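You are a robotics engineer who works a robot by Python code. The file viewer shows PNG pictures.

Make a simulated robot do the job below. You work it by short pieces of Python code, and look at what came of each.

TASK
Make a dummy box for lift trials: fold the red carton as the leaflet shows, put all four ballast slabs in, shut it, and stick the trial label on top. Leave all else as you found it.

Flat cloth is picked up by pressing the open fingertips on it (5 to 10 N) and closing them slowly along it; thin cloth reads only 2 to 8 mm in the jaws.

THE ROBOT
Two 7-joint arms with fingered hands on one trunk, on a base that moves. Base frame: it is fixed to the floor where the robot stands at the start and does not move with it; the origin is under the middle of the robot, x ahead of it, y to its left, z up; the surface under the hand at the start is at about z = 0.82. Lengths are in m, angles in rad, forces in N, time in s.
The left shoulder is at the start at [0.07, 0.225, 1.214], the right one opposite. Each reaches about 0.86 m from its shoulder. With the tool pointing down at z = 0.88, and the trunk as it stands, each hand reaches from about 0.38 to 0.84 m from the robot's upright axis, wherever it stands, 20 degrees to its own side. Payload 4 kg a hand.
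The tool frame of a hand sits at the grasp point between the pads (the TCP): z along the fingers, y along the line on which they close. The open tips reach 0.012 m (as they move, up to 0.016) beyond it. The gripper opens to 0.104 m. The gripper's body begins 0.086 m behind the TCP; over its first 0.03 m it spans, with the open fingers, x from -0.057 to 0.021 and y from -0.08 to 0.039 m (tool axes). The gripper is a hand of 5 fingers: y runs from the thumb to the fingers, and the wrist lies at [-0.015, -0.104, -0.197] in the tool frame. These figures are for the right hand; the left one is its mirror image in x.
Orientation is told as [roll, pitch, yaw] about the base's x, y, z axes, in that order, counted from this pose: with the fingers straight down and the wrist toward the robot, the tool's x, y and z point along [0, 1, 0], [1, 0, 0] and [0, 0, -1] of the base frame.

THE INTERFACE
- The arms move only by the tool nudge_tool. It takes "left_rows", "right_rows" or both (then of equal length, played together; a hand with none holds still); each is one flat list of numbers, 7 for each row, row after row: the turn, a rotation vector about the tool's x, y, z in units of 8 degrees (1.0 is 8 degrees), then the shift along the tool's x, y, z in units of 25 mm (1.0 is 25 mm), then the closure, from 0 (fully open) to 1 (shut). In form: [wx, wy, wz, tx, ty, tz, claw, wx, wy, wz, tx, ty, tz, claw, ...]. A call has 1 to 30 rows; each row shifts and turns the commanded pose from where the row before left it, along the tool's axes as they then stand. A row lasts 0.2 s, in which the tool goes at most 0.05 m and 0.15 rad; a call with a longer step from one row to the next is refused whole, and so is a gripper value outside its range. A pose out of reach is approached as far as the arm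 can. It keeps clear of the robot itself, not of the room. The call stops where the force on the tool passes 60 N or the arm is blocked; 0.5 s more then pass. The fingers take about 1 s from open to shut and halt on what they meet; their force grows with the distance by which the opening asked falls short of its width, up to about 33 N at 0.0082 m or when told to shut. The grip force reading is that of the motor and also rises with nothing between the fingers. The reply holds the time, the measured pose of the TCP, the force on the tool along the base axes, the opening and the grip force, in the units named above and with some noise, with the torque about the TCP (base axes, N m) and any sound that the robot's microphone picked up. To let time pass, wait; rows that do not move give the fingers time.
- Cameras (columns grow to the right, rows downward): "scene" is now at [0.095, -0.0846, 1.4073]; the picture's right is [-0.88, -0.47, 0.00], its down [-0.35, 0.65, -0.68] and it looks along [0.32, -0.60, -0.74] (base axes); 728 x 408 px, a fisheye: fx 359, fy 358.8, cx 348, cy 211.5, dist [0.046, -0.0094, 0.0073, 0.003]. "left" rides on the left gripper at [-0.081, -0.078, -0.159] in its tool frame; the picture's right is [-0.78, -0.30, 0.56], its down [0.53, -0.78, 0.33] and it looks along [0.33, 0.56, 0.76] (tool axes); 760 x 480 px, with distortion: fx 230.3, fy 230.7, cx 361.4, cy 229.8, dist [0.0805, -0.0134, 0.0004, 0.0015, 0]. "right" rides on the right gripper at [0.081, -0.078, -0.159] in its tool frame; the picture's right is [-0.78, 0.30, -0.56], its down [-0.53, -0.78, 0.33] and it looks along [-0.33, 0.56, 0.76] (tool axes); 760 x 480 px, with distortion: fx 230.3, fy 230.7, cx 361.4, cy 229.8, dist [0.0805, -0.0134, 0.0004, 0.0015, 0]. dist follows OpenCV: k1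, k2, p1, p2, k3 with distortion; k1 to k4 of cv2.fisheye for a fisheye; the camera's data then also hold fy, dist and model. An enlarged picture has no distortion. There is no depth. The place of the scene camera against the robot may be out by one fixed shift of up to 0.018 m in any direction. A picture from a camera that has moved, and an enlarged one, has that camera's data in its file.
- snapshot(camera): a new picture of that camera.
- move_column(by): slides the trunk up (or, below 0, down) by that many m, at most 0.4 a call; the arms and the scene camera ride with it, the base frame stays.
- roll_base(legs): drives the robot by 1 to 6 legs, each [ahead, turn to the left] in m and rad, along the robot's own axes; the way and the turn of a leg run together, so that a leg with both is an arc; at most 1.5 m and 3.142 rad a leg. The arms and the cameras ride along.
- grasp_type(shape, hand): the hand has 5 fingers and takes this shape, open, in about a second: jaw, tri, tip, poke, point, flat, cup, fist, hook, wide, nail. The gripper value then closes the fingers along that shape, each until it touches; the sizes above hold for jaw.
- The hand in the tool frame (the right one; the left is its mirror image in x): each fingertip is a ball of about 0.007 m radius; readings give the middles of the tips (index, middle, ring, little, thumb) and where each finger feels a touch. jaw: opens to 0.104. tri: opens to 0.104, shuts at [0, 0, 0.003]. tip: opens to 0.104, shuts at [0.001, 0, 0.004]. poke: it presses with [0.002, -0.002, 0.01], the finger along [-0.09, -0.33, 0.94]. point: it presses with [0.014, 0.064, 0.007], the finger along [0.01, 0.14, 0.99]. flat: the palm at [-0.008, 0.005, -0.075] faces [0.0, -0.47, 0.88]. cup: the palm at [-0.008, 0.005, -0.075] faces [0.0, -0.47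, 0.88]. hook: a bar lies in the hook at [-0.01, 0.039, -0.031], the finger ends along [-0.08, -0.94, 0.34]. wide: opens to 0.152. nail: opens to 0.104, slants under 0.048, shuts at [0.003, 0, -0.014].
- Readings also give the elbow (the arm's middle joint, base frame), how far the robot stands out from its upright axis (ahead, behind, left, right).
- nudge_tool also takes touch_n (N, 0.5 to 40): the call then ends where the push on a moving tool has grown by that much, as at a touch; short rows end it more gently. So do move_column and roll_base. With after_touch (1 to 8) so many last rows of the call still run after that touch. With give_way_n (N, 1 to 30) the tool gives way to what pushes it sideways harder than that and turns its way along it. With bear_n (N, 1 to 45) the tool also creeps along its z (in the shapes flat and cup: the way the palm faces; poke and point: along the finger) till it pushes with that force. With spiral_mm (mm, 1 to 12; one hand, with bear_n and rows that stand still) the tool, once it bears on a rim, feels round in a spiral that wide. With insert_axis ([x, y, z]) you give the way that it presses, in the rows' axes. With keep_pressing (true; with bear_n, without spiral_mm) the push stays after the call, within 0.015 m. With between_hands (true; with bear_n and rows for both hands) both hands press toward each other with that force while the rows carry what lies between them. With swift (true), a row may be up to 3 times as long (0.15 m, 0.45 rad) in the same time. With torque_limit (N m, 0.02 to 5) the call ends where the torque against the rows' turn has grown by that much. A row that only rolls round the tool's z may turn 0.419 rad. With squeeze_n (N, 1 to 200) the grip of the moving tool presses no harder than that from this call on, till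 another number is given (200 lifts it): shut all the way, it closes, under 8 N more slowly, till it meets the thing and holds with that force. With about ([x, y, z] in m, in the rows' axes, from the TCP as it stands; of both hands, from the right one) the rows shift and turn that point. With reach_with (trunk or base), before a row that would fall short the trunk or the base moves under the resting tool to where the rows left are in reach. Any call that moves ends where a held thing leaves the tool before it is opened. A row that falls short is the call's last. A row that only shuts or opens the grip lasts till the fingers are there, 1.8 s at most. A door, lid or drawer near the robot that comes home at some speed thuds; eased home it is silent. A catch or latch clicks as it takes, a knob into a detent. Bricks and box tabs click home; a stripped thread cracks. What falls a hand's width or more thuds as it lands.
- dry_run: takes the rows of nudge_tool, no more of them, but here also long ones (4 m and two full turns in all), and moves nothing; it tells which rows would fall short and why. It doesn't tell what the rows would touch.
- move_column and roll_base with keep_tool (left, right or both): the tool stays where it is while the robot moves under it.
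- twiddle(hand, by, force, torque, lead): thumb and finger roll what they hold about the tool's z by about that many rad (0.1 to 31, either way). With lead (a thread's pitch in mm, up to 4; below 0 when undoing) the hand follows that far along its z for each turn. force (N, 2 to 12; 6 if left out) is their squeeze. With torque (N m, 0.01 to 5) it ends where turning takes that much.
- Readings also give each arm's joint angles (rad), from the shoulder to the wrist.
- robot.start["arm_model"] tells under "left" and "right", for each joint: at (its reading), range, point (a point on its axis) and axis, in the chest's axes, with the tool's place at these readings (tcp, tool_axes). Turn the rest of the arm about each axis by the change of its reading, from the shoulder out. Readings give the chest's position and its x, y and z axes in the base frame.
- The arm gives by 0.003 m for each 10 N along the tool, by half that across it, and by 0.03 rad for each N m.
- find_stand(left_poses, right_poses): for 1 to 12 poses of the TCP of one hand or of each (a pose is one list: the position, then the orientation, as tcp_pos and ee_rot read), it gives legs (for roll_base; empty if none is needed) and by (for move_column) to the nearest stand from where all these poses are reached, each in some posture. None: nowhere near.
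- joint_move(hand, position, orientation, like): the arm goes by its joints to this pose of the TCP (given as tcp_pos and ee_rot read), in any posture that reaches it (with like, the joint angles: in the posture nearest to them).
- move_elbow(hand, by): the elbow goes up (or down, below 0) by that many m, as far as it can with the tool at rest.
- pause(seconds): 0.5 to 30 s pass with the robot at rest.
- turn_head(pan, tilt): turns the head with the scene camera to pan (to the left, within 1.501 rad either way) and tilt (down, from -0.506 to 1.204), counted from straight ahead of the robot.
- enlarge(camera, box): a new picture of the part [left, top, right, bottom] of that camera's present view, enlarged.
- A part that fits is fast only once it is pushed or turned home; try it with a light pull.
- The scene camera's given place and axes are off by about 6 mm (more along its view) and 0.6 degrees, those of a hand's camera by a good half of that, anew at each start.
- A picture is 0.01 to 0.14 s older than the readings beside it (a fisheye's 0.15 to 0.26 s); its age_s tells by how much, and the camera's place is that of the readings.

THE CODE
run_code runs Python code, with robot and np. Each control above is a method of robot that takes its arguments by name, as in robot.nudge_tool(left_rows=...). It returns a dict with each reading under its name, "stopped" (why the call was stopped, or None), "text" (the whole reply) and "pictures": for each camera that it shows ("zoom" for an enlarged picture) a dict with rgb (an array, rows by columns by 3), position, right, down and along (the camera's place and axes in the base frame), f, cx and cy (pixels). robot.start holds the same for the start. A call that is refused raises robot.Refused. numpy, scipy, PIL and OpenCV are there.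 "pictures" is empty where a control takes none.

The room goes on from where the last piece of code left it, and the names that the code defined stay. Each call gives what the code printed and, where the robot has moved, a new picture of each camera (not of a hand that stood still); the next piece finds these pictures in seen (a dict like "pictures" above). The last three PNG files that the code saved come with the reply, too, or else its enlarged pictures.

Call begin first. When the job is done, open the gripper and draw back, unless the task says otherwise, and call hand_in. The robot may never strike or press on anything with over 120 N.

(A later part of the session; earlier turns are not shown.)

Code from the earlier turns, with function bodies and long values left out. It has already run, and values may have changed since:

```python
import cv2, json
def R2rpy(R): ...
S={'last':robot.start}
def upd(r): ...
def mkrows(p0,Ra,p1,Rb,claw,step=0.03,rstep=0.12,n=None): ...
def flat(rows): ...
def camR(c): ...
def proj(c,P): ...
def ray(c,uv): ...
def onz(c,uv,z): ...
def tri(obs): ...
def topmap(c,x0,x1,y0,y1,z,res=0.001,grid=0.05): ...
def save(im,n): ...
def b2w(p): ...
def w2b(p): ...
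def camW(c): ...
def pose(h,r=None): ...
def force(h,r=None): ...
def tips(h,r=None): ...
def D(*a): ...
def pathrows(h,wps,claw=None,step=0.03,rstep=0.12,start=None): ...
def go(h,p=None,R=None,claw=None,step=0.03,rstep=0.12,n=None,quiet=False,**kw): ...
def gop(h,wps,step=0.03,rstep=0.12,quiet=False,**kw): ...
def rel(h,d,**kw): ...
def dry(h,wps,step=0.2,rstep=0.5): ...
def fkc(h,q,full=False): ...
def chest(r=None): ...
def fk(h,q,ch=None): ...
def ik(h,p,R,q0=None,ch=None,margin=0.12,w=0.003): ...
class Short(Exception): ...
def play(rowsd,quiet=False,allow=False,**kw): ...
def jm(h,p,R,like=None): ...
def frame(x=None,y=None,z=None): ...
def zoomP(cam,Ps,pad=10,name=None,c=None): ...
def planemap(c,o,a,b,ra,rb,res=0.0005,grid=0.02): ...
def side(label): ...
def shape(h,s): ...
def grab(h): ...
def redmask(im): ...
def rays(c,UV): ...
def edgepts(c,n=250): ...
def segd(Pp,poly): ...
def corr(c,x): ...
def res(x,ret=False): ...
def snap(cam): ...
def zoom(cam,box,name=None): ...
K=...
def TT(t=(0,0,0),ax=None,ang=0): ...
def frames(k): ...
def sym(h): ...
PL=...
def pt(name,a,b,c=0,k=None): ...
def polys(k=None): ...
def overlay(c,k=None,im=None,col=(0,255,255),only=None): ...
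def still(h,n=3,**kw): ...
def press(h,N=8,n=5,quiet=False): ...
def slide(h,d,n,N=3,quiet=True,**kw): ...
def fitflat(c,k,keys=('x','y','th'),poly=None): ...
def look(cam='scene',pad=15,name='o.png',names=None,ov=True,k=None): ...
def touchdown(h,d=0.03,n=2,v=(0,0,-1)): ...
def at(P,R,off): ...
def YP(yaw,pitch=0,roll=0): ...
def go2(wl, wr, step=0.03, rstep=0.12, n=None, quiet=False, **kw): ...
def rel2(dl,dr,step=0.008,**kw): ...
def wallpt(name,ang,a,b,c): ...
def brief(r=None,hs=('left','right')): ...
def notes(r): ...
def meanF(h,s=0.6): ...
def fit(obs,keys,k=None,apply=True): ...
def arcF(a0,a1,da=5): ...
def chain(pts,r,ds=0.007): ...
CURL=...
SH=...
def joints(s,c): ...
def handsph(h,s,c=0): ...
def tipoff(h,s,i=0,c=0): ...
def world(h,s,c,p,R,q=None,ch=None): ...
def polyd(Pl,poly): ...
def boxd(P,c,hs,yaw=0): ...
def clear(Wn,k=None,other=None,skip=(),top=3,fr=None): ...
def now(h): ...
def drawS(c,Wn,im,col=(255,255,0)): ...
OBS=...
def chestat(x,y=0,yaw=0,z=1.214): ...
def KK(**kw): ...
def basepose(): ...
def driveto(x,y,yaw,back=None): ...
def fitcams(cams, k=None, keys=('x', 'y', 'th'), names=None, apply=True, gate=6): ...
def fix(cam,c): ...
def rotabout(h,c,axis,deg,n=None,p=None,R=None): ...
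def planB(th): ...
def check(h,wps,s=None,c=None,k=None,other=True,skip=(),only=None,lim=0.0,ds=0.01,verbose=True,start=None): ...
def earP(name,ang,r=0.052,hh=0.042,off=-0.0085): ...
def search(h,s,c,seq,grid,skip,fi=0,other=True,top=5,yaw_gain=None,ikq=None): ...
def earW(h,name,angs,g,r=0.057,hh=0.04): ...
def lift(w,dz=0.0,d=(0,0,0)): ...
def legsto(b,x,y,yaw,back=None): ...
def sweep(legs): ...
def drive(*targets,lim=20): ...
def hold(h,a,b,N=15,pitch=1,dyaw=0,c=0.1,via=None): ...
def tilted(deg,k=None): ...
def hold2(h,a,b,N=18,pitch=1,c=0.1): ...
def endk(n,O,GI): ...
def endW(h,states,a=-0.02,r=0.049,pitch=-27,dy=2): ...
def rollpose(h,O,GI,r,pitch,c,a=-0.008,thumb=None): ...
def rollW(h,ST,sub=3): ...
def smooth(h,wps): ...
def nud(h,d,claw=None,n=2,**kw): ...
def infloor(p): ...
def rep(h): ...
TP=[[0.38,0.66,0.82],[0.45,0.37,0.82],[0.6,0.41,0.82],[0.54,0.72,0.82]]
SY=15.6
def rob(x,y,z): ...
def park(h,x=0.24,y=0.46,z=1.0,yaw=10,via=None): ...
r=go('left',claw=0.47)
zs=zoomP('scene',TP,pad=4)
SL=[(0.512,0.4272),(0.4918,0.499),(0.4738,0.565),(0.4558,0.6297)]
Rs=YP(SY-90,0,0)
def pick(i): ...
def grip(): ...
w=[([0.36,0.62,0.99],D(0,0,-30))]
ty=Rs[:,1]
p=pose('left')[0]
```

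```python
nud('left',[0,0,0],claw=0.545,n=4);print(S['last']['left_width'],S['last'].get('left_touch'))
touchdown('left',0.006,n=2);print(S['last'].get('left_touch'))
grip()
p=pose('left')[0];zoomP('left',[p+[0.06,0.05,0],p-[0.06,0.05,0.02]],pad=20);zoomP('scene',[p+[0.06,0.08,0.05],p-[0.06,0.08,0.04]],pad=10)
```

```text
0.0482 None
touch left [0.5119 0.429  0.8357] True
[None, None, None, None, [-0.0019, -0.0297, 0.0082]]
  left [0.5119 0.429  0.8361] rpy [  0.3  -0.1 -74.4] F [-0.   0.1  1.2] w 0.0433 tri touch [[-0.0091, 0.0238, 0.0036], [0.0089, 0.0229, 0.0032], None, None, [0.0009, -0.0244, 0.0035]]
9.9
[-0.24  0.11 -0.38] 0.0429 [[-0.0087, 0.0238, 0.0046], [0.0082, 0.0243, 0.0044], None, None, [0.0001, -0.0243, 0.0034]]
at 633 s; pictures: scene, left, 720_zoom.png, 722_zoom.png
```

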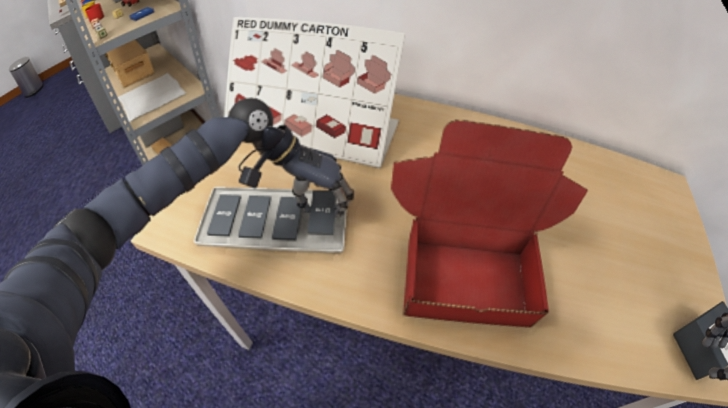

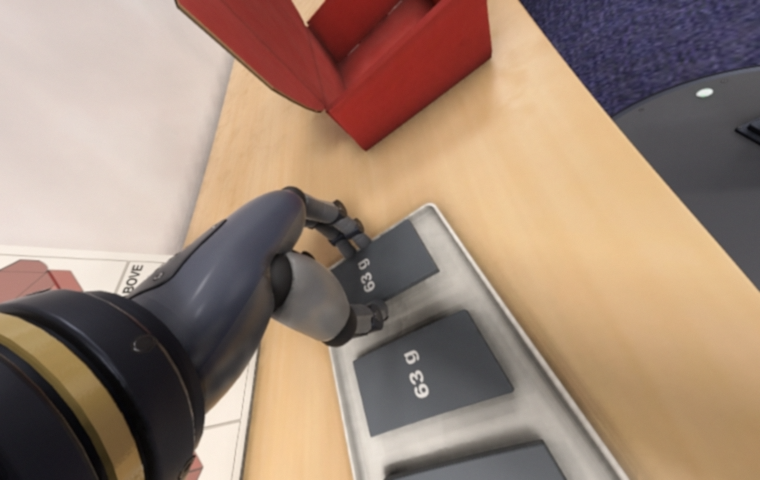

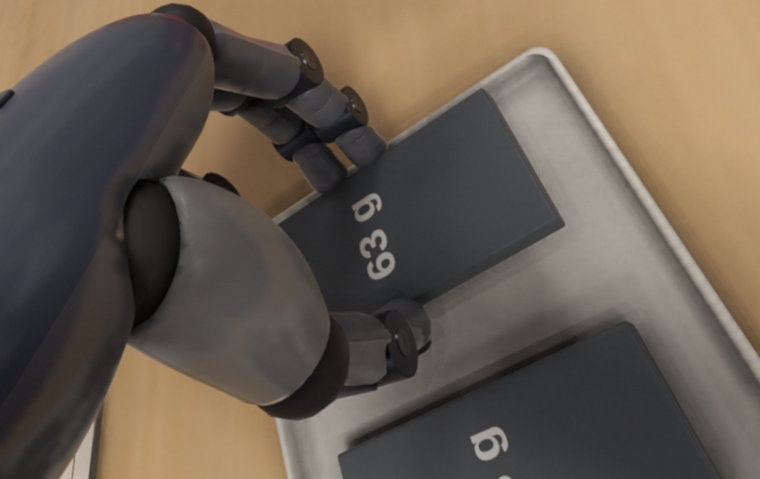

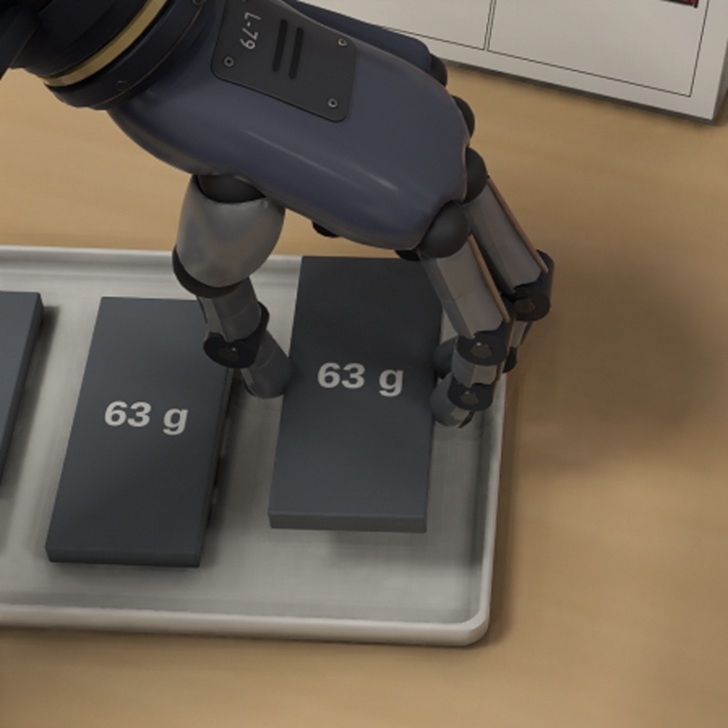

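```python
def place(b,level,a=0.005):
    Rp_=YP(K['th']-90,0,0);P=pt('floor',a,b);P[2]=0.836+0.009*level;p=pose('left')[0]
    v1=pt('floor',-0.025,0.25);v1[2]=0.935;v2=pt('floor',-0.01,b);v2[2]=0.935
    w=[([p[0],p[1],0.92],),(v1,Rp_),(v2,),(P+[0,0,0.06],),(P+[0,0,0.012],)]
    assert check('left',w,c=0.58,lim=5)
    gop('left',w,step=0.02,rstep=0.06,quiet=True);print('held',S['last']['left_width'])
    touchdown('left',0.02,n=1.5)
    r=nud('left',[0,0,0],claw=0.48,n=4);notes(r)
    w=[(pose('left')[0]+[0,0,0.02],),(P+[0,0,0.10],),(v1+[0,0,0.01],)]
    r=gop('left',w,step=0.025,quiet=True,squeeze_n=200);notes(r)
place(-0.042,0)
def pick(i,c=0.5,sh=0.0):
    P=np.array([*SL[i],0.836])+sh*Rs[:,1];w=[([P[0]-0.04,P[1]-0.03,0.94],Rs,c),(P+[0,0,0.06],Rs),(P+[0,0,0.018],Rs)]
    assert check('left',w,lim=3);gop('left',w,quiet=True);upd(robot.pause(seconds=0.5))
    e=P+[0,0,0.014]-pose('left')[0];nud('left',e);print('over',pose('left')[0]-P)
    touchdown('left',0.02,n=1.8);print(S['last'].get('left_touch'))
pick(1)
p=pose('left')[0];zoomP('left',[p+[0.06,0.05,0],p-[0.06,0.05,0.02]],pad=20)
```

```text
check left ik -0.0 [(4.3, 'middle', 'IR'), (4.5, 'middle', 'GR'), (9.7, 'middle', 'EBR'), (11.3, 'middle', 'OR')]
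Traceback (most recent call last):
  File "code101", line 12, in <module>
    place(-0.042,0)
    ~~~~~^^^^^^^^^^
  File "code101", line 6, in place
    assert check('left',w,c=0.58,lim=5)
           ~~~~~^^^^^^^^^^^^^^^^^^^^^^^
AssertionError
at 633 s; pictures: none, as the robot has not moved
```

```python
place(-0.031,0)
def pick(i,c=0.5,sh=0.0):
    P=np.array([*SL[i],0.836])+sh*Rs[:,1];w=[([P[0]-0.04,P[1]-0.03,0.94],Rs,c),(P+[0,0,0.06],Rs),(P+[0,0,0.018],Rs)]
    assert check('left',w,lim=3);gop('left',w,quiet=True);upd(robot.pause(seconds=0.5))
    e=P+[0,0,0.014]-pose('left')[0];nud('left',e);print('over',pose('left')[0]-P)
    touchdown('left',0.02,n=1.8);print(S['last'].get('left_touch'))
pick(1)
p=pose('left')[0];zoomP('left',[p+[0.06,0.05,0],p-[0.06,0.05,0.02]],pad=20)
```

```text
check left ik -0.0 [(14.9, 'indexT', 'floor'), (15.3, 'middle', 'IR'), (15.4, 'middle', 'GR'), (16.5, 'palm', 'L')]
stopped: stopped in row 17 (left hand): the held thing left the tool; the commanded pose is now the
  left [0.4185 0.274  0.9353] rpy [  0.1  -0.3 -80. ] F [ 0.  -0.5 -0.3] w 0.023 tri touch None
Traceback (most recent call last):
  File "code102", line 2, in <module>
    place(-0.031,0)
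    ~~~~~^^^^^^^^^^
  File "code101", line 7, in place
    gop('left',w,step=0.02,rstep=0.06,quiet=True);print('held',S['last']['left_width'])
    ~~~^^^^^^^^^^^^^^^^^^^^^^^^^^^^^^^^^^^^^^^^^^
  File "code10", line 25, in gop
    return play({h:pathrows(h,wps,None,step,rstep)},quiet,**kw)
  File "code13", line 13, in play
    if bad and not allow: raise Short()
                          ^^^^^^^^^^^^^
Short
at 637 s; pictures: scene, left
```

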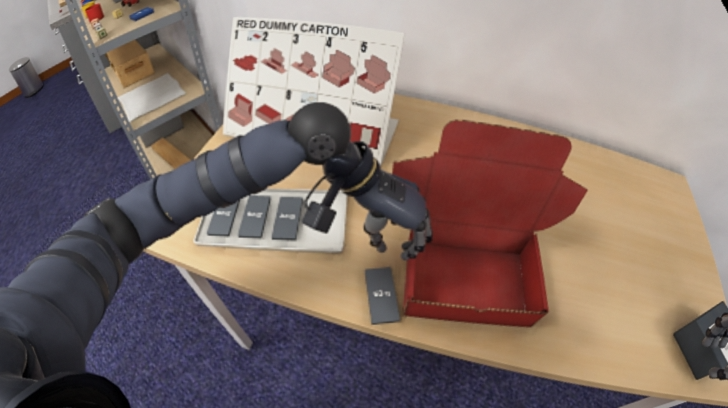

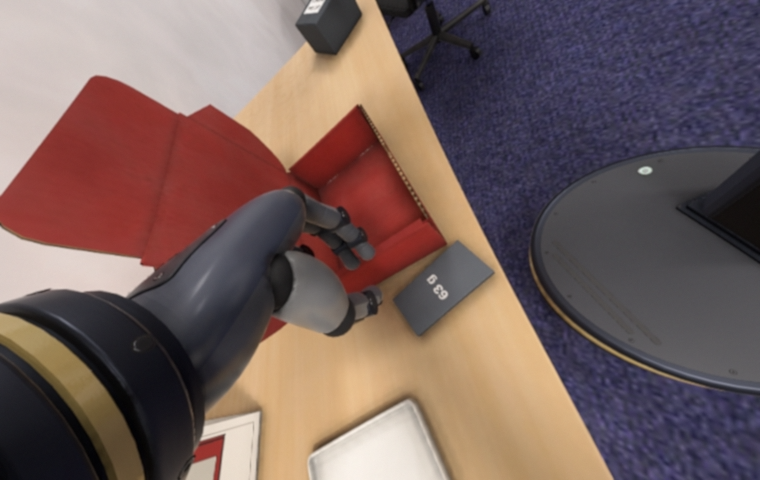

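```python
print([l for l in S['last']['text'].split('\n') if 'heard' in l or 'stopped' in l])
w=[([0.40,0.36,0.96],None,0.5)];gop('left',w,quiet=True,squeeze_n=200);upd(robot.pause(seconds=0.5))
Q=[[0.33,0.36,0.82],[0.33,0.2,0.82],[0.5,0.2,0.82],[0.5,0.36,0.82]]
zs=zoomP('scene',Q,pad=4);zl=zoomP('left',Q,pad=4)
save(np.hstack([topmap(c,0.32,0.52,0.2,0.38,0.8285,res=0.0004,grid=0.02) for c in(zs,zl)]),'o.png')
z=look(name='o1.png');fitcams([z,snap('right')],keys=('x','y','th'))
```

```text
['stopped in row 17 (left hand): the held thing left the tool; the commanded pose is now the measured one']
{'x': 0.4639, 'y': 0.1316, 'th': 9.8672} med 1.01
at 639 s; pictures: scene, left, o.png, o1.png
```

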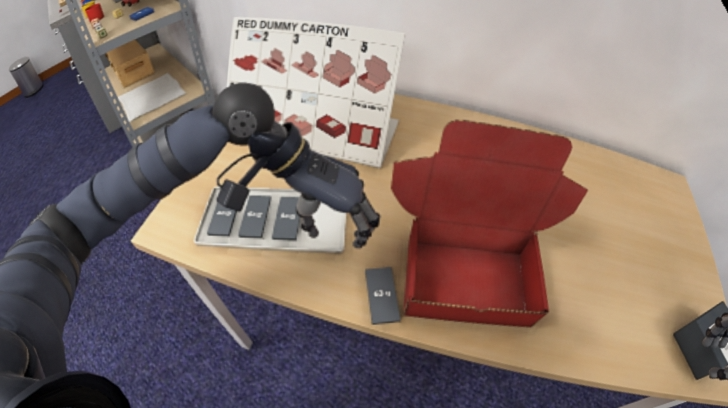

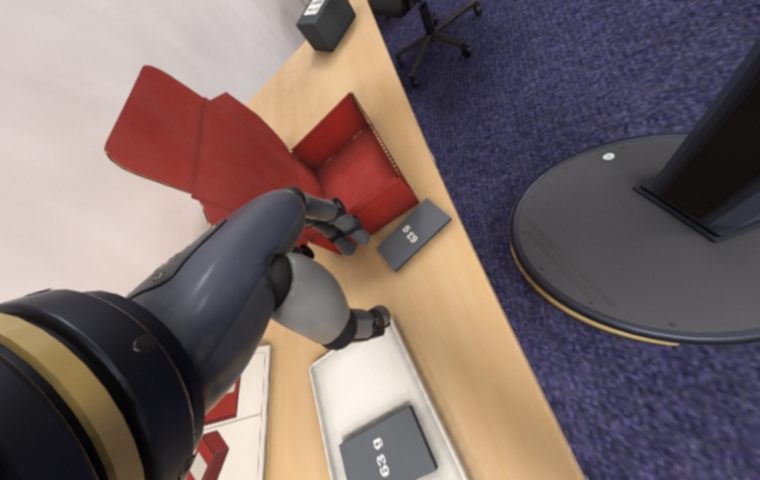

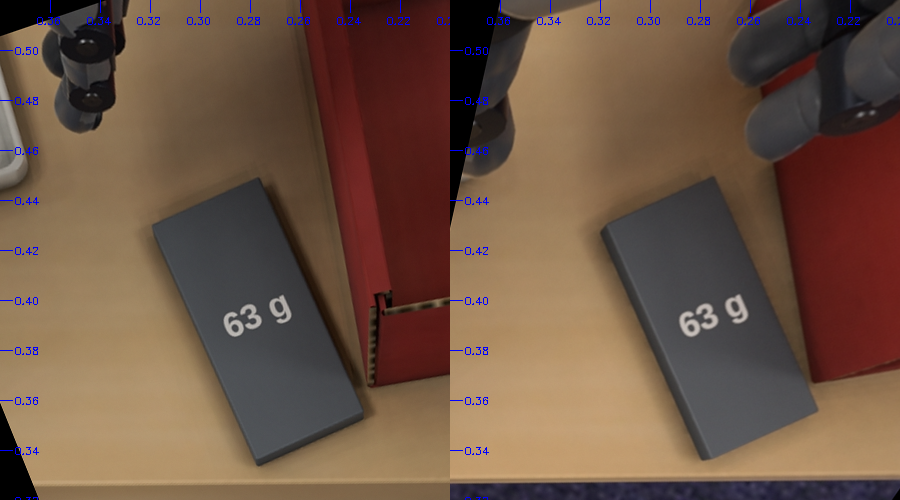

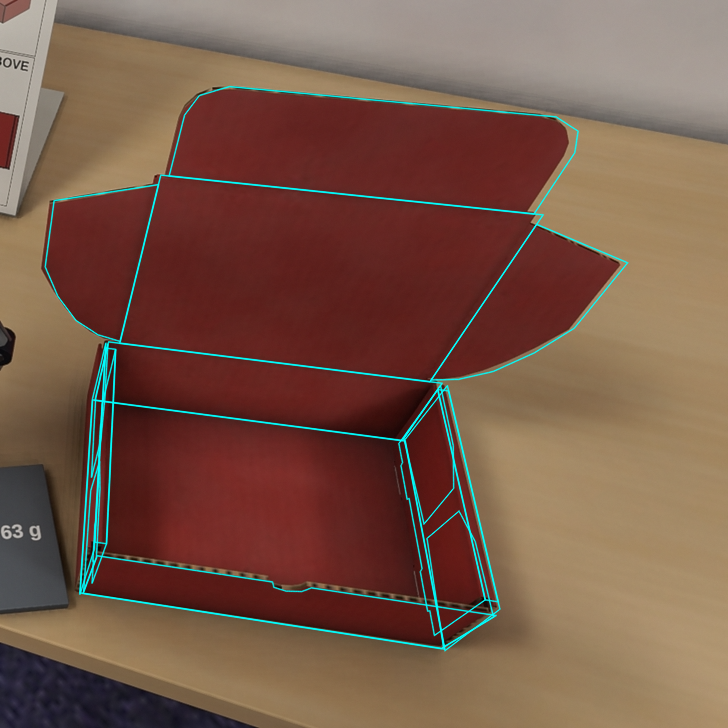

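```python
Rd=D(0,-12,15);P=np.array([0.398,0.281,0.842])
w=[([0.39,0.32,0.95],Rd,1.0),(P+[0,0,0.05],Rd),(P+[0,0,0.008],Rd)];assert check('left',w,lim=3);gop('left',w,quiet=True)
touchdown('left',0.02,n=1.5);still('left',3,bear_n=4)
r=nud('left',[0.002,0.058,0],n=12);brief(hs=['left'])
nud('left',[0,0,0.10],n=5);rel('left',[0,0.04,0],quiet=True);upd(robot.pause(seconds=0.5))
Q=[[0.32,0.41,0.82],[0.32,0.23,0.82],[0.5,0.23,0.82],[0.5,0.41,0.82]]
zs=zoomP('scene',Q,pad=4);zl=zoomP('left',Q,pad=4)
save(np.hstack([topmap(c,0.31,0.51,0.23,0.41,0.8285,res=0.0004,grid=0.02) for c in(zs,zl)]),'o.png')
```

```text
check left ik -0.0 [(18.2, 'thumbT', 'table'), (24.3, 'thenar', 'OL'), (24.7, 'thenar', 'GL'), (26.6, 'thenar', 'F')]
touch left [0.3978 0.281  0.839 ] True
  left [0.3981 0.2811 0.8389] rpy [ -0.2 -11.8  15.1] F [-0.1 -1.   3.7] w 0.0 tri touch None
  left [0.4004 0.3383 0.837 ] rpy [ -0.1 -11.7  15.1] F [-0.1 -0.3  0.2] w 0.0 tri touch None
at 652 s; pictures: scene, left, o.png
```

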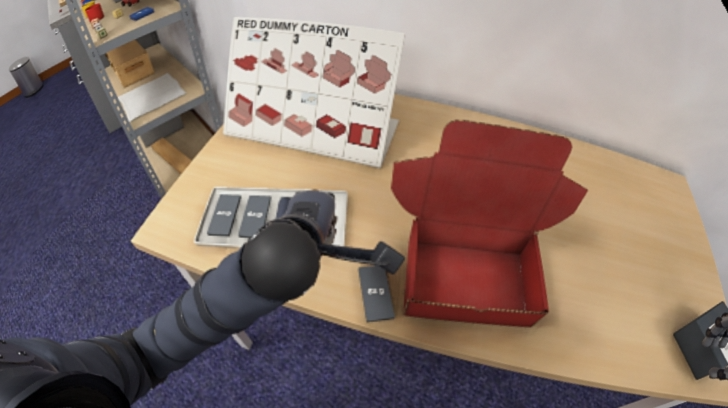

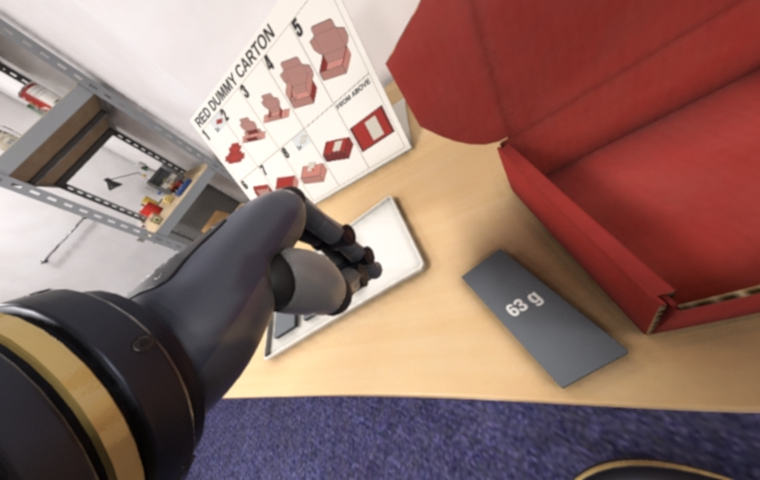

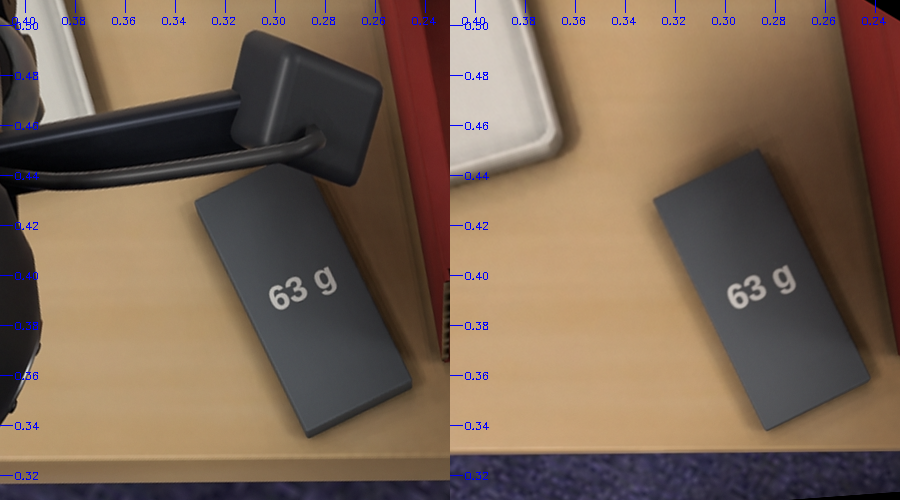

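```python
shape('left','jaw');bx=frames(K)['floor'][:3,0];by=frames(K)['floor'][:3,1]
Rw=YP(K['th']-90,0,0);P=pt('floor',0.005,0.112,0.045)
w=[(P+0.08*by-0.03*bx+[0,0,0.08],Rw,0.7),(P+[0,0,0.06],Rw),(P,Rw)];assert check('left',w,lim=3);gop('left',w,step=0.02,quiet=True)
go('left',claw=1.0,squeeze_n=8,quiet=True)
r=nud('left',[0.012,-0.07,0.0005],n=10);notes(r)
go('left',claw=0.68,squeeze_n=200,quiet=True);K['x']+=0.012;K['y']-=0.07
w=[(pose('left')[0]+[0,0,0.06],),([0.39,0.33,0.95],YP(-64,0,0))];assert check('left',w,lim=3);gop('left',w,quiet=True)
shape('left','nail');go('left',claw=0.5,quiet=True);print(S['last']['left_width'],S['last']['left_fingertips'])
z=look(name='o1.png',ov=False);fitcams([z,snap('right')],keys=('x','y','th'));save(overlay(z),'o1.png')
zs=zoomP('scene',Q,pad=4);zl=zoomP('left',Q,pad=4)
save(np.hstack([topmap(c,0.31,0.51,0.23,0.41,0.828,res=0.0004,grid=0.02) for c in(zs,zl)]),'o.png')
```

```text
check left ik -0.0 [(10.2, 'indexT', 'IL'), (10.9, 'indexT', 'GL'), (11.8, 'thumbT', 'OL'), (13.9, 'thumbT', 'EBL')]
check left ik -0.0 [(11.6, 'indexT', 'IL'), (12.2, 'indexT', 'GL'), (12.4, 'thumbT', 'OL'), (14.6, 'thumbT', 'EBL')]
0.0534 [[-0.0009, 0.0267, -0.0103], [0.009, -0.0028, -0.0504], [0.0252, -0.0071, -0.0584], [0.0365, -0.0076, -0.0641], [0.0009, -0.0271, -0.0123]]
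{'x': 0.4867, 'y': 0.0672, 'th': 15.7218} med 1.57
at 669 s; pictures: scene, left, o1.png, o.png
```

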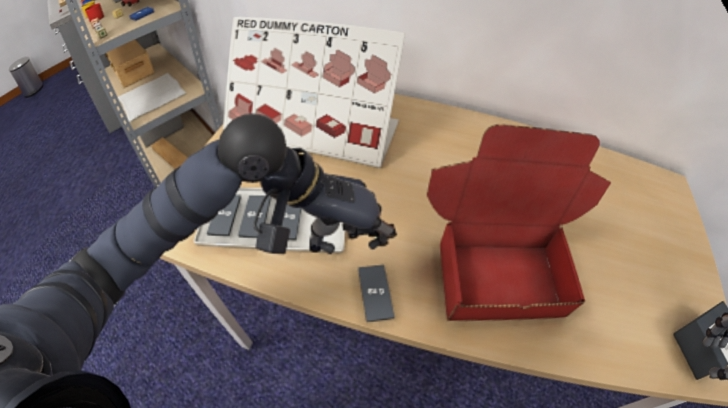

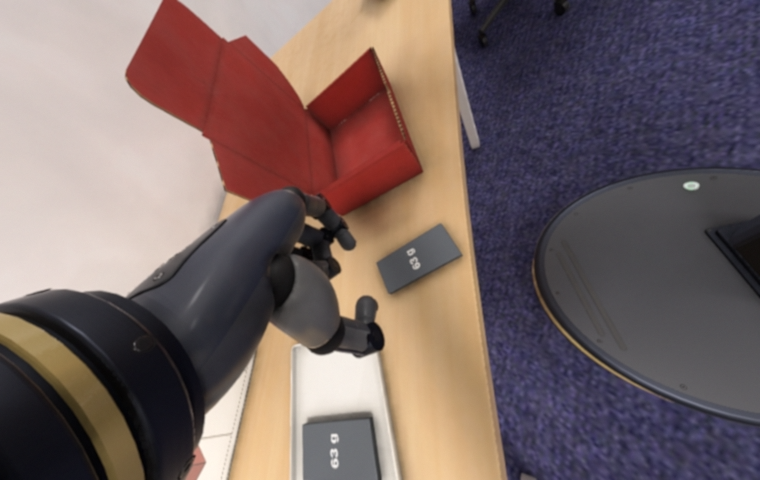

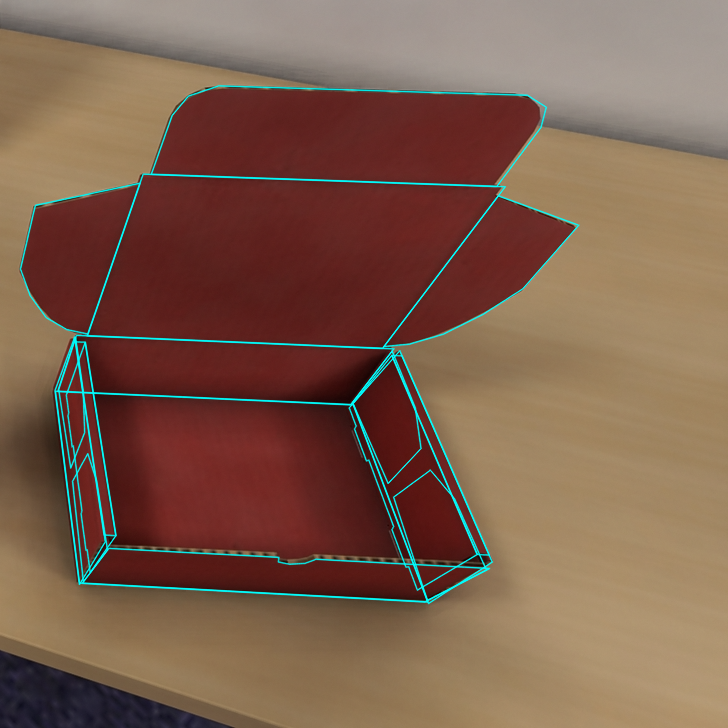

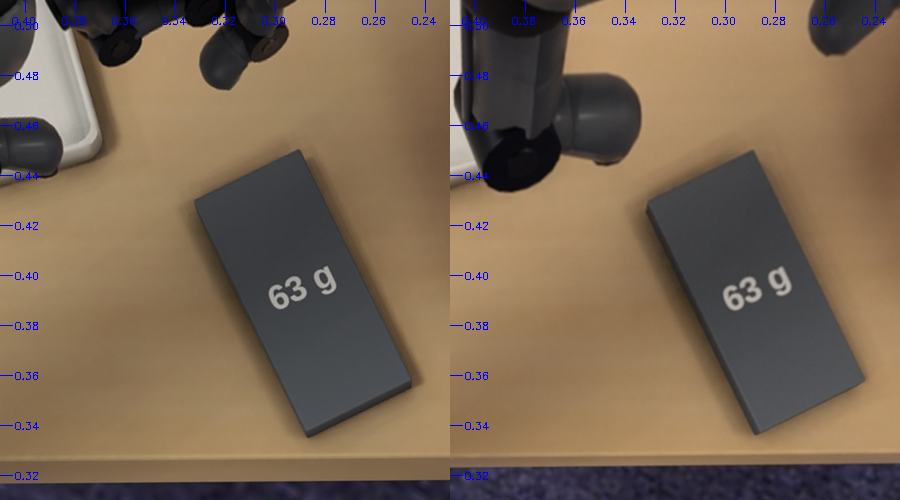

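```python
for c in (0.40,0.46,0.50,0.54,0.58,0.53,0.57,0.52,0.56):
    r=nud('left',[0,0,0],claw=c,n=5);upd(robot.pause(seconds=0.5));t=np.array(S['last']['left_fingertips']);print(c,S['last']['left_width'],t[0],t[4],round(t[0,1]-t[4,1]-0.014,4))
```

```text
0.4 0.0621 [-0.0005  0.039  -0.0022] [ 0.0002 -0.039  -0.0038] 0.064
0.46 0.0562 [-0.0005  0.0351 -0.0077] [-0.0002 -0.0367 -0.0087] 0.0578
0.5 0.0518 [ 0.      0.033  -0.0113] [-0.0006 -0.0344 -0.013 ] 0.0534
0.54 0.0489 [-0.0012  0.0305 -0.0138] [-0.0013 -0.0312 -0.0137] 0.0477
0.58 0.0442 [-0.0009  0.0278 -0.0138] [-0.0013 -0.0303 -0.0148] 0.0441
0.53 0.0492 [-0.0015  0.0317 -0.0124] [-0.0017 -0.0322 -0.0146] 0.0499
0.57 0.044 [-0.0012  0.0294 -0.0136] [-0.0011 -0.0308 -0.0149] 0.0462
0.52 0.0492 [-0.0018  0.0315 -0.0138] [-0.0008 -0.0322 -0.0142] 0.0497
0.56 0.0455 [-0.0009  0.0296 -0.014 ] [-0.0013 -0.0306 -0.0145] 0.0462
at 686 s; pictures: scene, left
```

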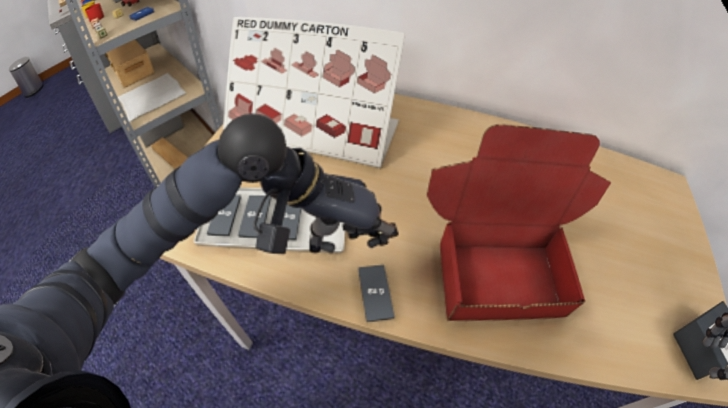

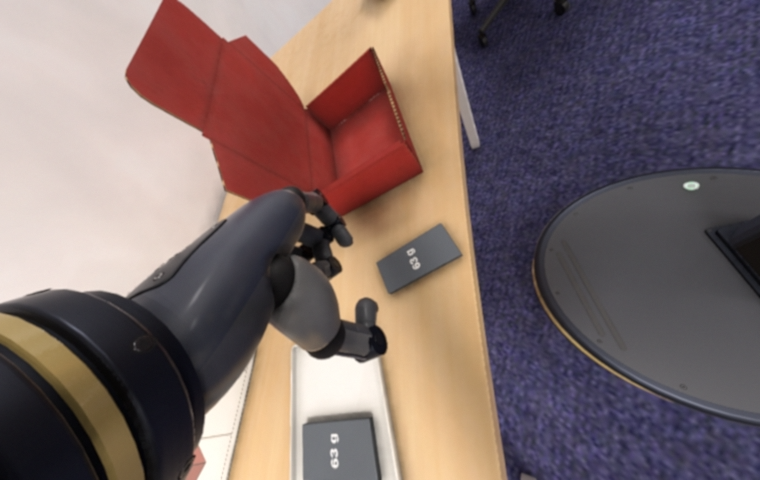

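```python
def npick(xy,yaw,zf,sq=5,via=None):
    Rn=YP(yaw-90,-0.7,0);P=np.array([xy[0],xy[1],zf-0.004])+0.001*Rn[:,0]+0.0005*Rn[:,1]
    w=(via or [])+[(P+[0,0,0.06],Rn,0.485),(P+[0,0,0.02],Rn)];assert check('left',w,lim=1,only=[n for n in list(PL)+list(OBS)+['other'] if n!='tray']);gop('left',w,quiet=True,squeeze_n=200);upd(robot.pause(seconds=0.6))
    nud('left',P+[0,0,0.016]-pose('left')[0]);print('over',pose('left')[0]-P)
    touchdown('left',0.02,n=1.8);print(tips('left')[[0,4],2]-zf,S['last'].get('left_touch'))
    assert tips('left')[[0,4],2].max()-zf<0.012
    nud('left',[0,0,0],claw=0.53,n=4);still('left',4,bear_n=3,quiet=True);print(tips('left')[[0,4],2]-zf,S['last'].get('left_touch'))
    r=play({'left':[[0]*6+[1.0]]},quiet=True,squeeze_n=sq,bear_n=3);print('grip',r['left_width'],r['left_grip_force'],tips('left')[[0,4],2]-zf,r.get('left_touch'))
    r=nud('left',[0,0,0.014],n=2);notes(r)
    for i in range(3): print(meanF('left',2),S['last']['left_width'],S['last']['left_grip_force'],S['last'].get('left_touch'))
npick((0.3937,0.288),25.5,0.820)
p=pose('left')[0];zoomP('left',[p+[0.06,0.05,0],p-[0.06,0.05,0.02]],pad=20);zoomP('scene',[p+[0.06,0.08,0.05],p-[0.06,0.08,0.04]],pad=10)
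```

```text
check left ik -0.0 [(22.8, 'indexT', 'table'), (55.1, 'index', 'GL'), (55.1, 'index', 'OL'), (57.1, 'index', 'EFL')]
over [ 0.0002 -0.0006  0.0162]
touch left [0.3957 0.2878 0.8189] True
[0.0083 0.0096] [None, None, None, None, [0.0038, -0.0307, -0.002]]
[0.0086 0.0088] [[-0.0017, 0.0236, -0.0131], None, None, None, [-0.0002, -0.0241, -0.0134]]
grip 0.0436 5.5 [0.0085 0.0082] [[-0.0021, 0.0237, -0.0146], None, None, None, [-0.003, -0.0247, -0.0145]]
[-0.05  0.07 -0.44] 0.0436 5.2 [[-0.001, 0.0241, -0.0127], None, None, None, [-0.002, -0.0233, -0.0135]]
[ 0.   -0.26 -0.77] 0.0436 4.7 [[-0.0008, 0.0242, -0.0128], None, None, None, [-0.0019, -0.0247, -0.0136]]
[-0.29  0.14 -0.43] 0.0436 5.6 [[-0.0013, 0.0239, -0.0131], None, None, None, [-0.002, -0.0245, -0.0144]]
at 701 s; pictures: scene, left, 795_zoom.png, 797_zoom.png
```

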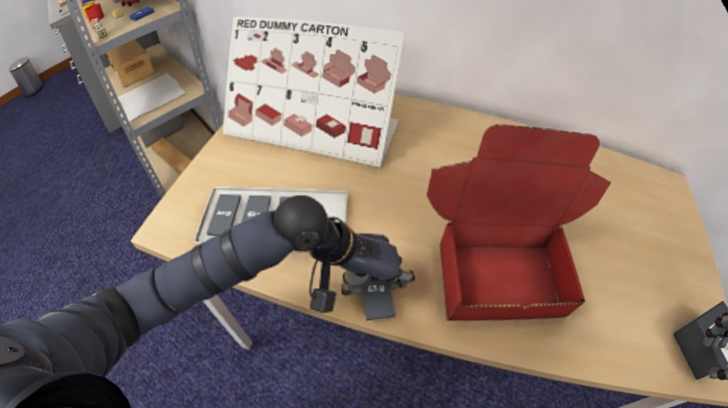

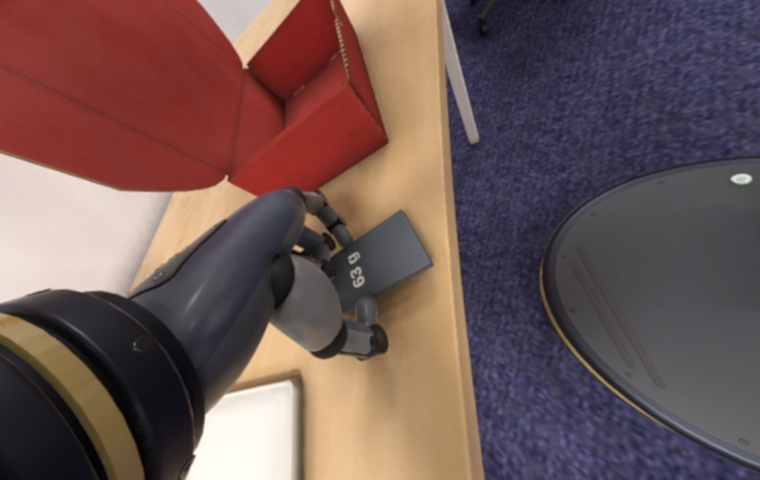

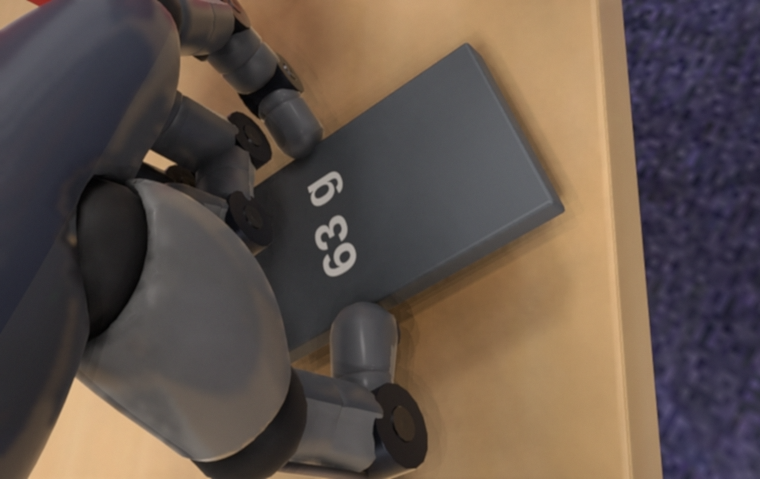

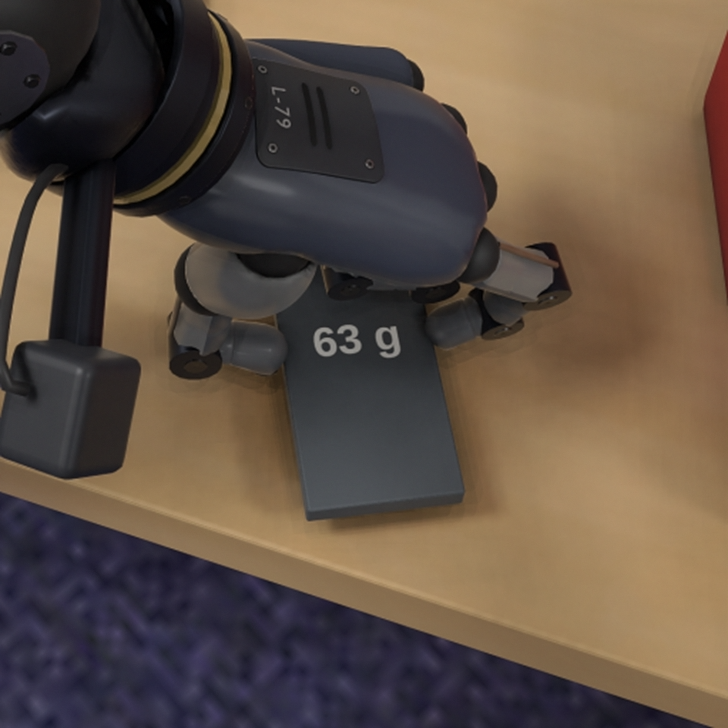

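```python
def slabview(): return zoom('left',[300,190,460,330])['rgb']
a=slabview()
for d in ([0.03,0,0],[-0.03,0,0],[0.03,0.0,0],[-0.03,0,0]): nud('left',d,n=3)
upd(robot.pause(seconds=4));b=slabview();print(S['last']['left_width'],S['last'].get('left_touch'))
save(np.hstack([a,b]),'o.png')
```

```text
0.0418 [[0.0024, 0.0247, -0.0074], None, None, None, [-0.0003, -0.0227, -0.0105]]
at 709 s; pictures: scene, o.png
```

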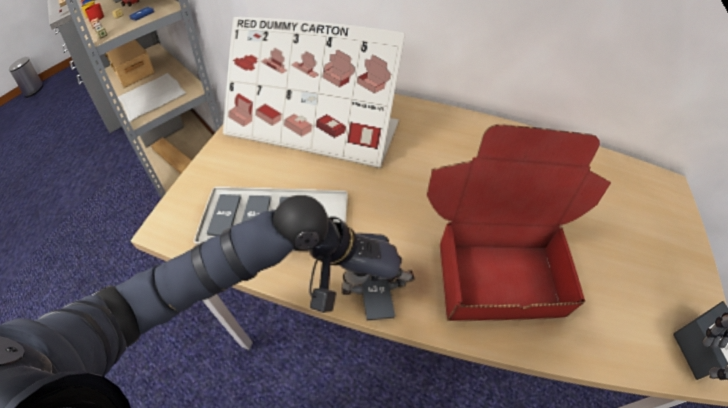

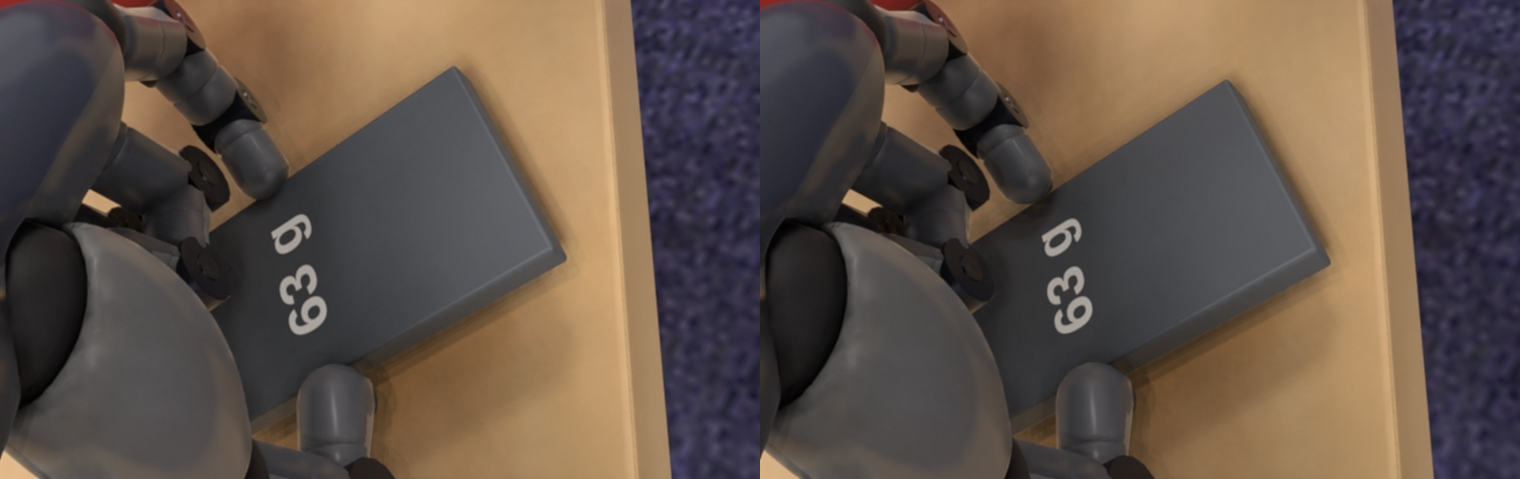

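```python
touchdown('left',0.016,n=1.5)
r=nud('left',[0,0,0.001],claw=0.5,n=4,squeeze_n=200);nud('left',[0,0,0.05],n=3);rel('left',[0,0.03,0.05],quiet=True);upd(robot.pause(seconds=0.6))
def slabfit(cams,x,y,yaw,z=0.828,show=True):
    # fit the slab's top face outline to gradient edges
    hs=np.array([0.0505,0.0232]);cor=np.array([[1,1],[1,-1],[-1,-1],[-1,1]])*hs;ims=[]
    for c in cams:
        r=0.09;im=topmap(c,x-r,x+r,y-r,y+r,z,res=0.0004,grid=0);g=im.astype(float)
        m=((g[...,2]>=g[...,0]-2)&(g.max(-1)<150)&(g.max(-1)>35)).astype(np.uint8);m=cv2.morphologyEx(m,cv2.MORPH_CLOSE,np.ones((5,5)))
        n_,lab=cv2.connectedComponents(m);L=np.bincount(lab[205:245,205:245].ravel(),minlength=2)[1:].argmax()+1
        cs,_=cv2.findContours((lab==L).astype(np.uint8),cv2.RETR_EXTERNAL,cv2.CHAIN_APPROX_NONE);(u,v),(w,h),a=cv2.minAreaRect(max(cs,key=cv2.contourArea))
        box=cv2.boxPoints(((u,v),(w,h),a));cv2.polylines(im,[box.astype(int)],True,(0,255,0),1);ims.append(im)
        e=box[1]-box[0] if np.linalg.norm(box[1]-box[0])>np.linalg.norm(box[2]-box[1]) else box[2]-box[1]
        yw=(np.degrees(np.arctan2(-e[0],-e[1]))+90)%180-90
        print(round(x+r-v*0.0004,4),round(y+r-u*0.0004,4),round(yw,1),round(max(w,h)*0.4,1),round(min(w,h)*0.4,1))
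    if show: save(np.hstack(ims),'o.png')
def around(x,y,r=0.08): return [[x+a,y+b,0.825] for a in(-r,r) for b in(-r,r)]
slabfit([zoomP(c,around(0.394,0.288),pad=4) for c in('scene','left')],0.394,0.288,25)
zr_=zoomP('left',around(0.45,0.40,0.05),pad=4);zs_=zoomP('scene',around(0.45,0.40,0.05),pad=4);save(np.hstack([zr_['rgb'][:480],zs_['rgb'][124:604]]),'t.png')
```

```text
touch left [0.3946 0.287  0.8198] True
0.3928 0.2872 26.3 104.6 47.3
0.3913 0.2845 26.0 101.6 47.2
Traceback (most recent call last):
  File "code109", line 19, in <module>
    zr_=zoomP('left',around(0.45,0.40,0.05),pad=4);zs_=zoomP('scene',around(0.45,0.40,0.05),pad=4);save(np.hstack([zr_['rgb'][:480],zs_['rgb'][124:604]]),'t.png')
                                                                                                        ~~~~~~~~~^^^^^^^^^^^^^^^^^^^^^^^^^^^^^^^^^^^^^^^^
ValueError: all the input array dimensions except for the concatenation axis must match exactly, but along dimension 0, the array at index 0 has size 479 and the array at index 1 has size 480
at 715 s; pictures: scene, left, o.png
```

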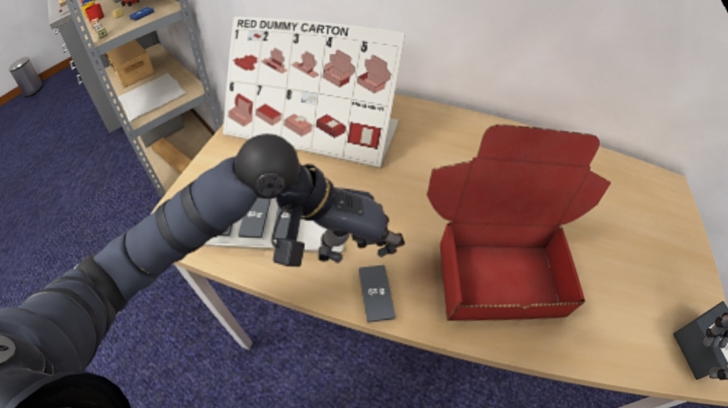

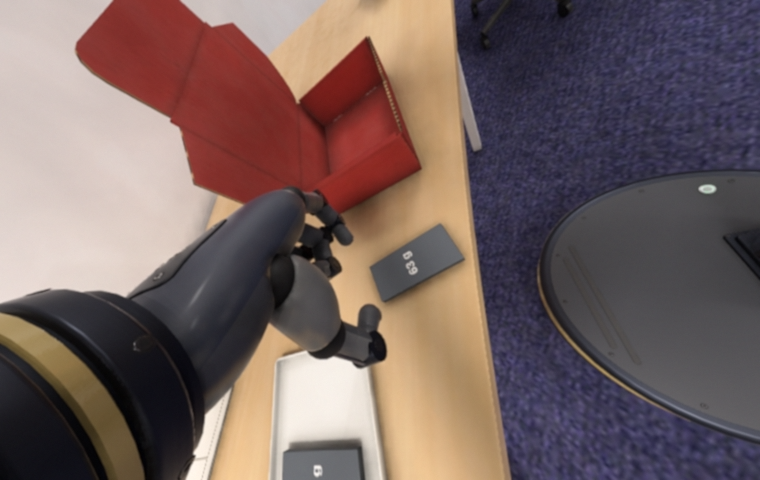

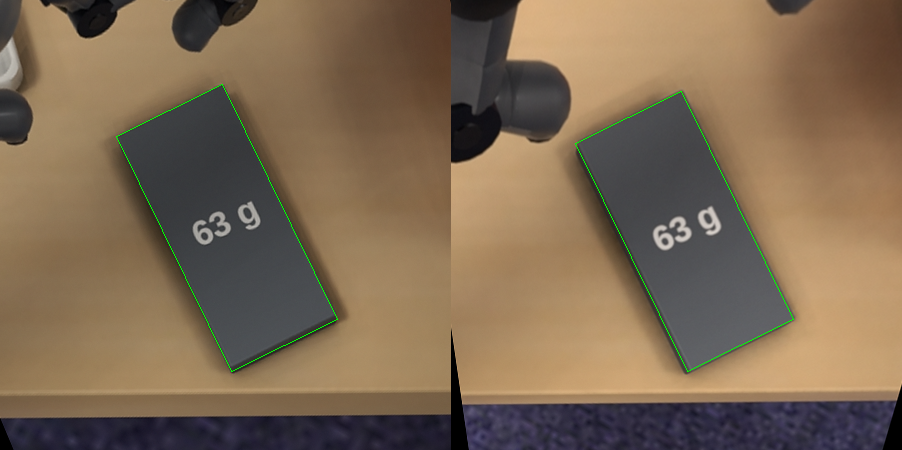

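```python
shape('left','tri')
NT=[n for n in list(PL)+list(OBS)+['other'] if n!='tray']
def tpick(xy,yaw,zf,sq=7,roll=0,c=0.49,via=None,depth=None):
    Rn=YP(yaw-90,0,roll);P=np.array([xy[0],xy[1],zf+0.0125])
    w=(via or [])+[(P+[0,0,0.06],Rn,c),(P+[0,0,0.022],Rn)];assert check('left',w,lim=1,only=NT);gop('left',w,quiet=True,squeeze_n=200);upd(robot.pause(seconds=0.6))
    nud('left',P+[0,0,0.018]-pose('left')[0]);print('over',pose('left')[0]-P)
    touchdown('left',0.024,n=1.8);print(tips('left')[[0,1,4],2]-zf,S['last'].get('left_touch'))
    assert tips('left')[[0,1,4],2].min()-zf<0.0115
    still('left',3,bear_n=2.5,quiet=True)
    r=play({'left':[[0]*6+[1.0]]},quiet=True,squeeze_n=sq);print('grip',r['left_width'],r['left_grip_force'],tips('left')[[0,1,4],2]-zf,r.get('left_touch'))
ud=np.array([np.cos(np.radians(SY)),np.sin(np.radians(SY)),0]);RIM=np.array([0.4385,0.4067,0])
tpick((0.3928,0.286),26,0.820)
p0=pose('left')[0];z0=p0[2]
A=RIM-0.062*ud+[0,0,z0+0.002]
gop('left',[(p0+[0,0,0.003],),(A,Rs)],step=0.008,rstep=0.03);
B_=RIM-0.027*ud
gop('left',[(A+[0,0,0.014],),(B_+[0,0,z0+0.016],)],step=0.005);print(S['last']['left_width'])
p=pose('left')[0];zoomP('scene',[p+[0.06,0.08,0.05],p-[0.06,0.08,0.04]],pad=10)
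```

```text
check left ik -0.0 [(23.7, 'indexT', 'table'), (59.4, 'middle', 'GL'), (59.4, 'middle', 'OL'), (62.3, 'middle', 'EFL')]
over [ 0.0015 -0.0008  0.0179]
touch left [0.394  0.286  0.8318] True
[0.0079 0.0078 0.0085] [None, None, None, None, [-0.0046, -0.0393, 0.0126]]
grip 0.0446 2.0 [0.0081 0.0083 0.0103] [[-0.0101, 0.0237, 0.0064], [0.011, 0.0252, 0.0114], None, None, [-0.0013, -0.0297, 0.0072]]
  left [0.3766 0.3896 0.8321] rpy [  0.2  -0.  -74.1] F [ 0.1 -0.3  0.3] w 0.0425 tri touch [[-0.0093, 0.0227, 0.0047], [0.0105, 0.0226, 0.0058], None, None, [0.0001, -0.0258, 0.0018]]
  left [0.4138 0.3987 0.8483] rpy [  0.1   0.1 -74. ] F [ 0.8  0.  -0.1] w 0.0425 tri touch [[-0.0094, 0.0218, 0.0037], [0.0098, 0.0211, 0.0041], None, None, [0.0001, -0.0259, 0.0037]]
0.0425
at 729 s; pictures: scene, left, 831_zoom.png
```

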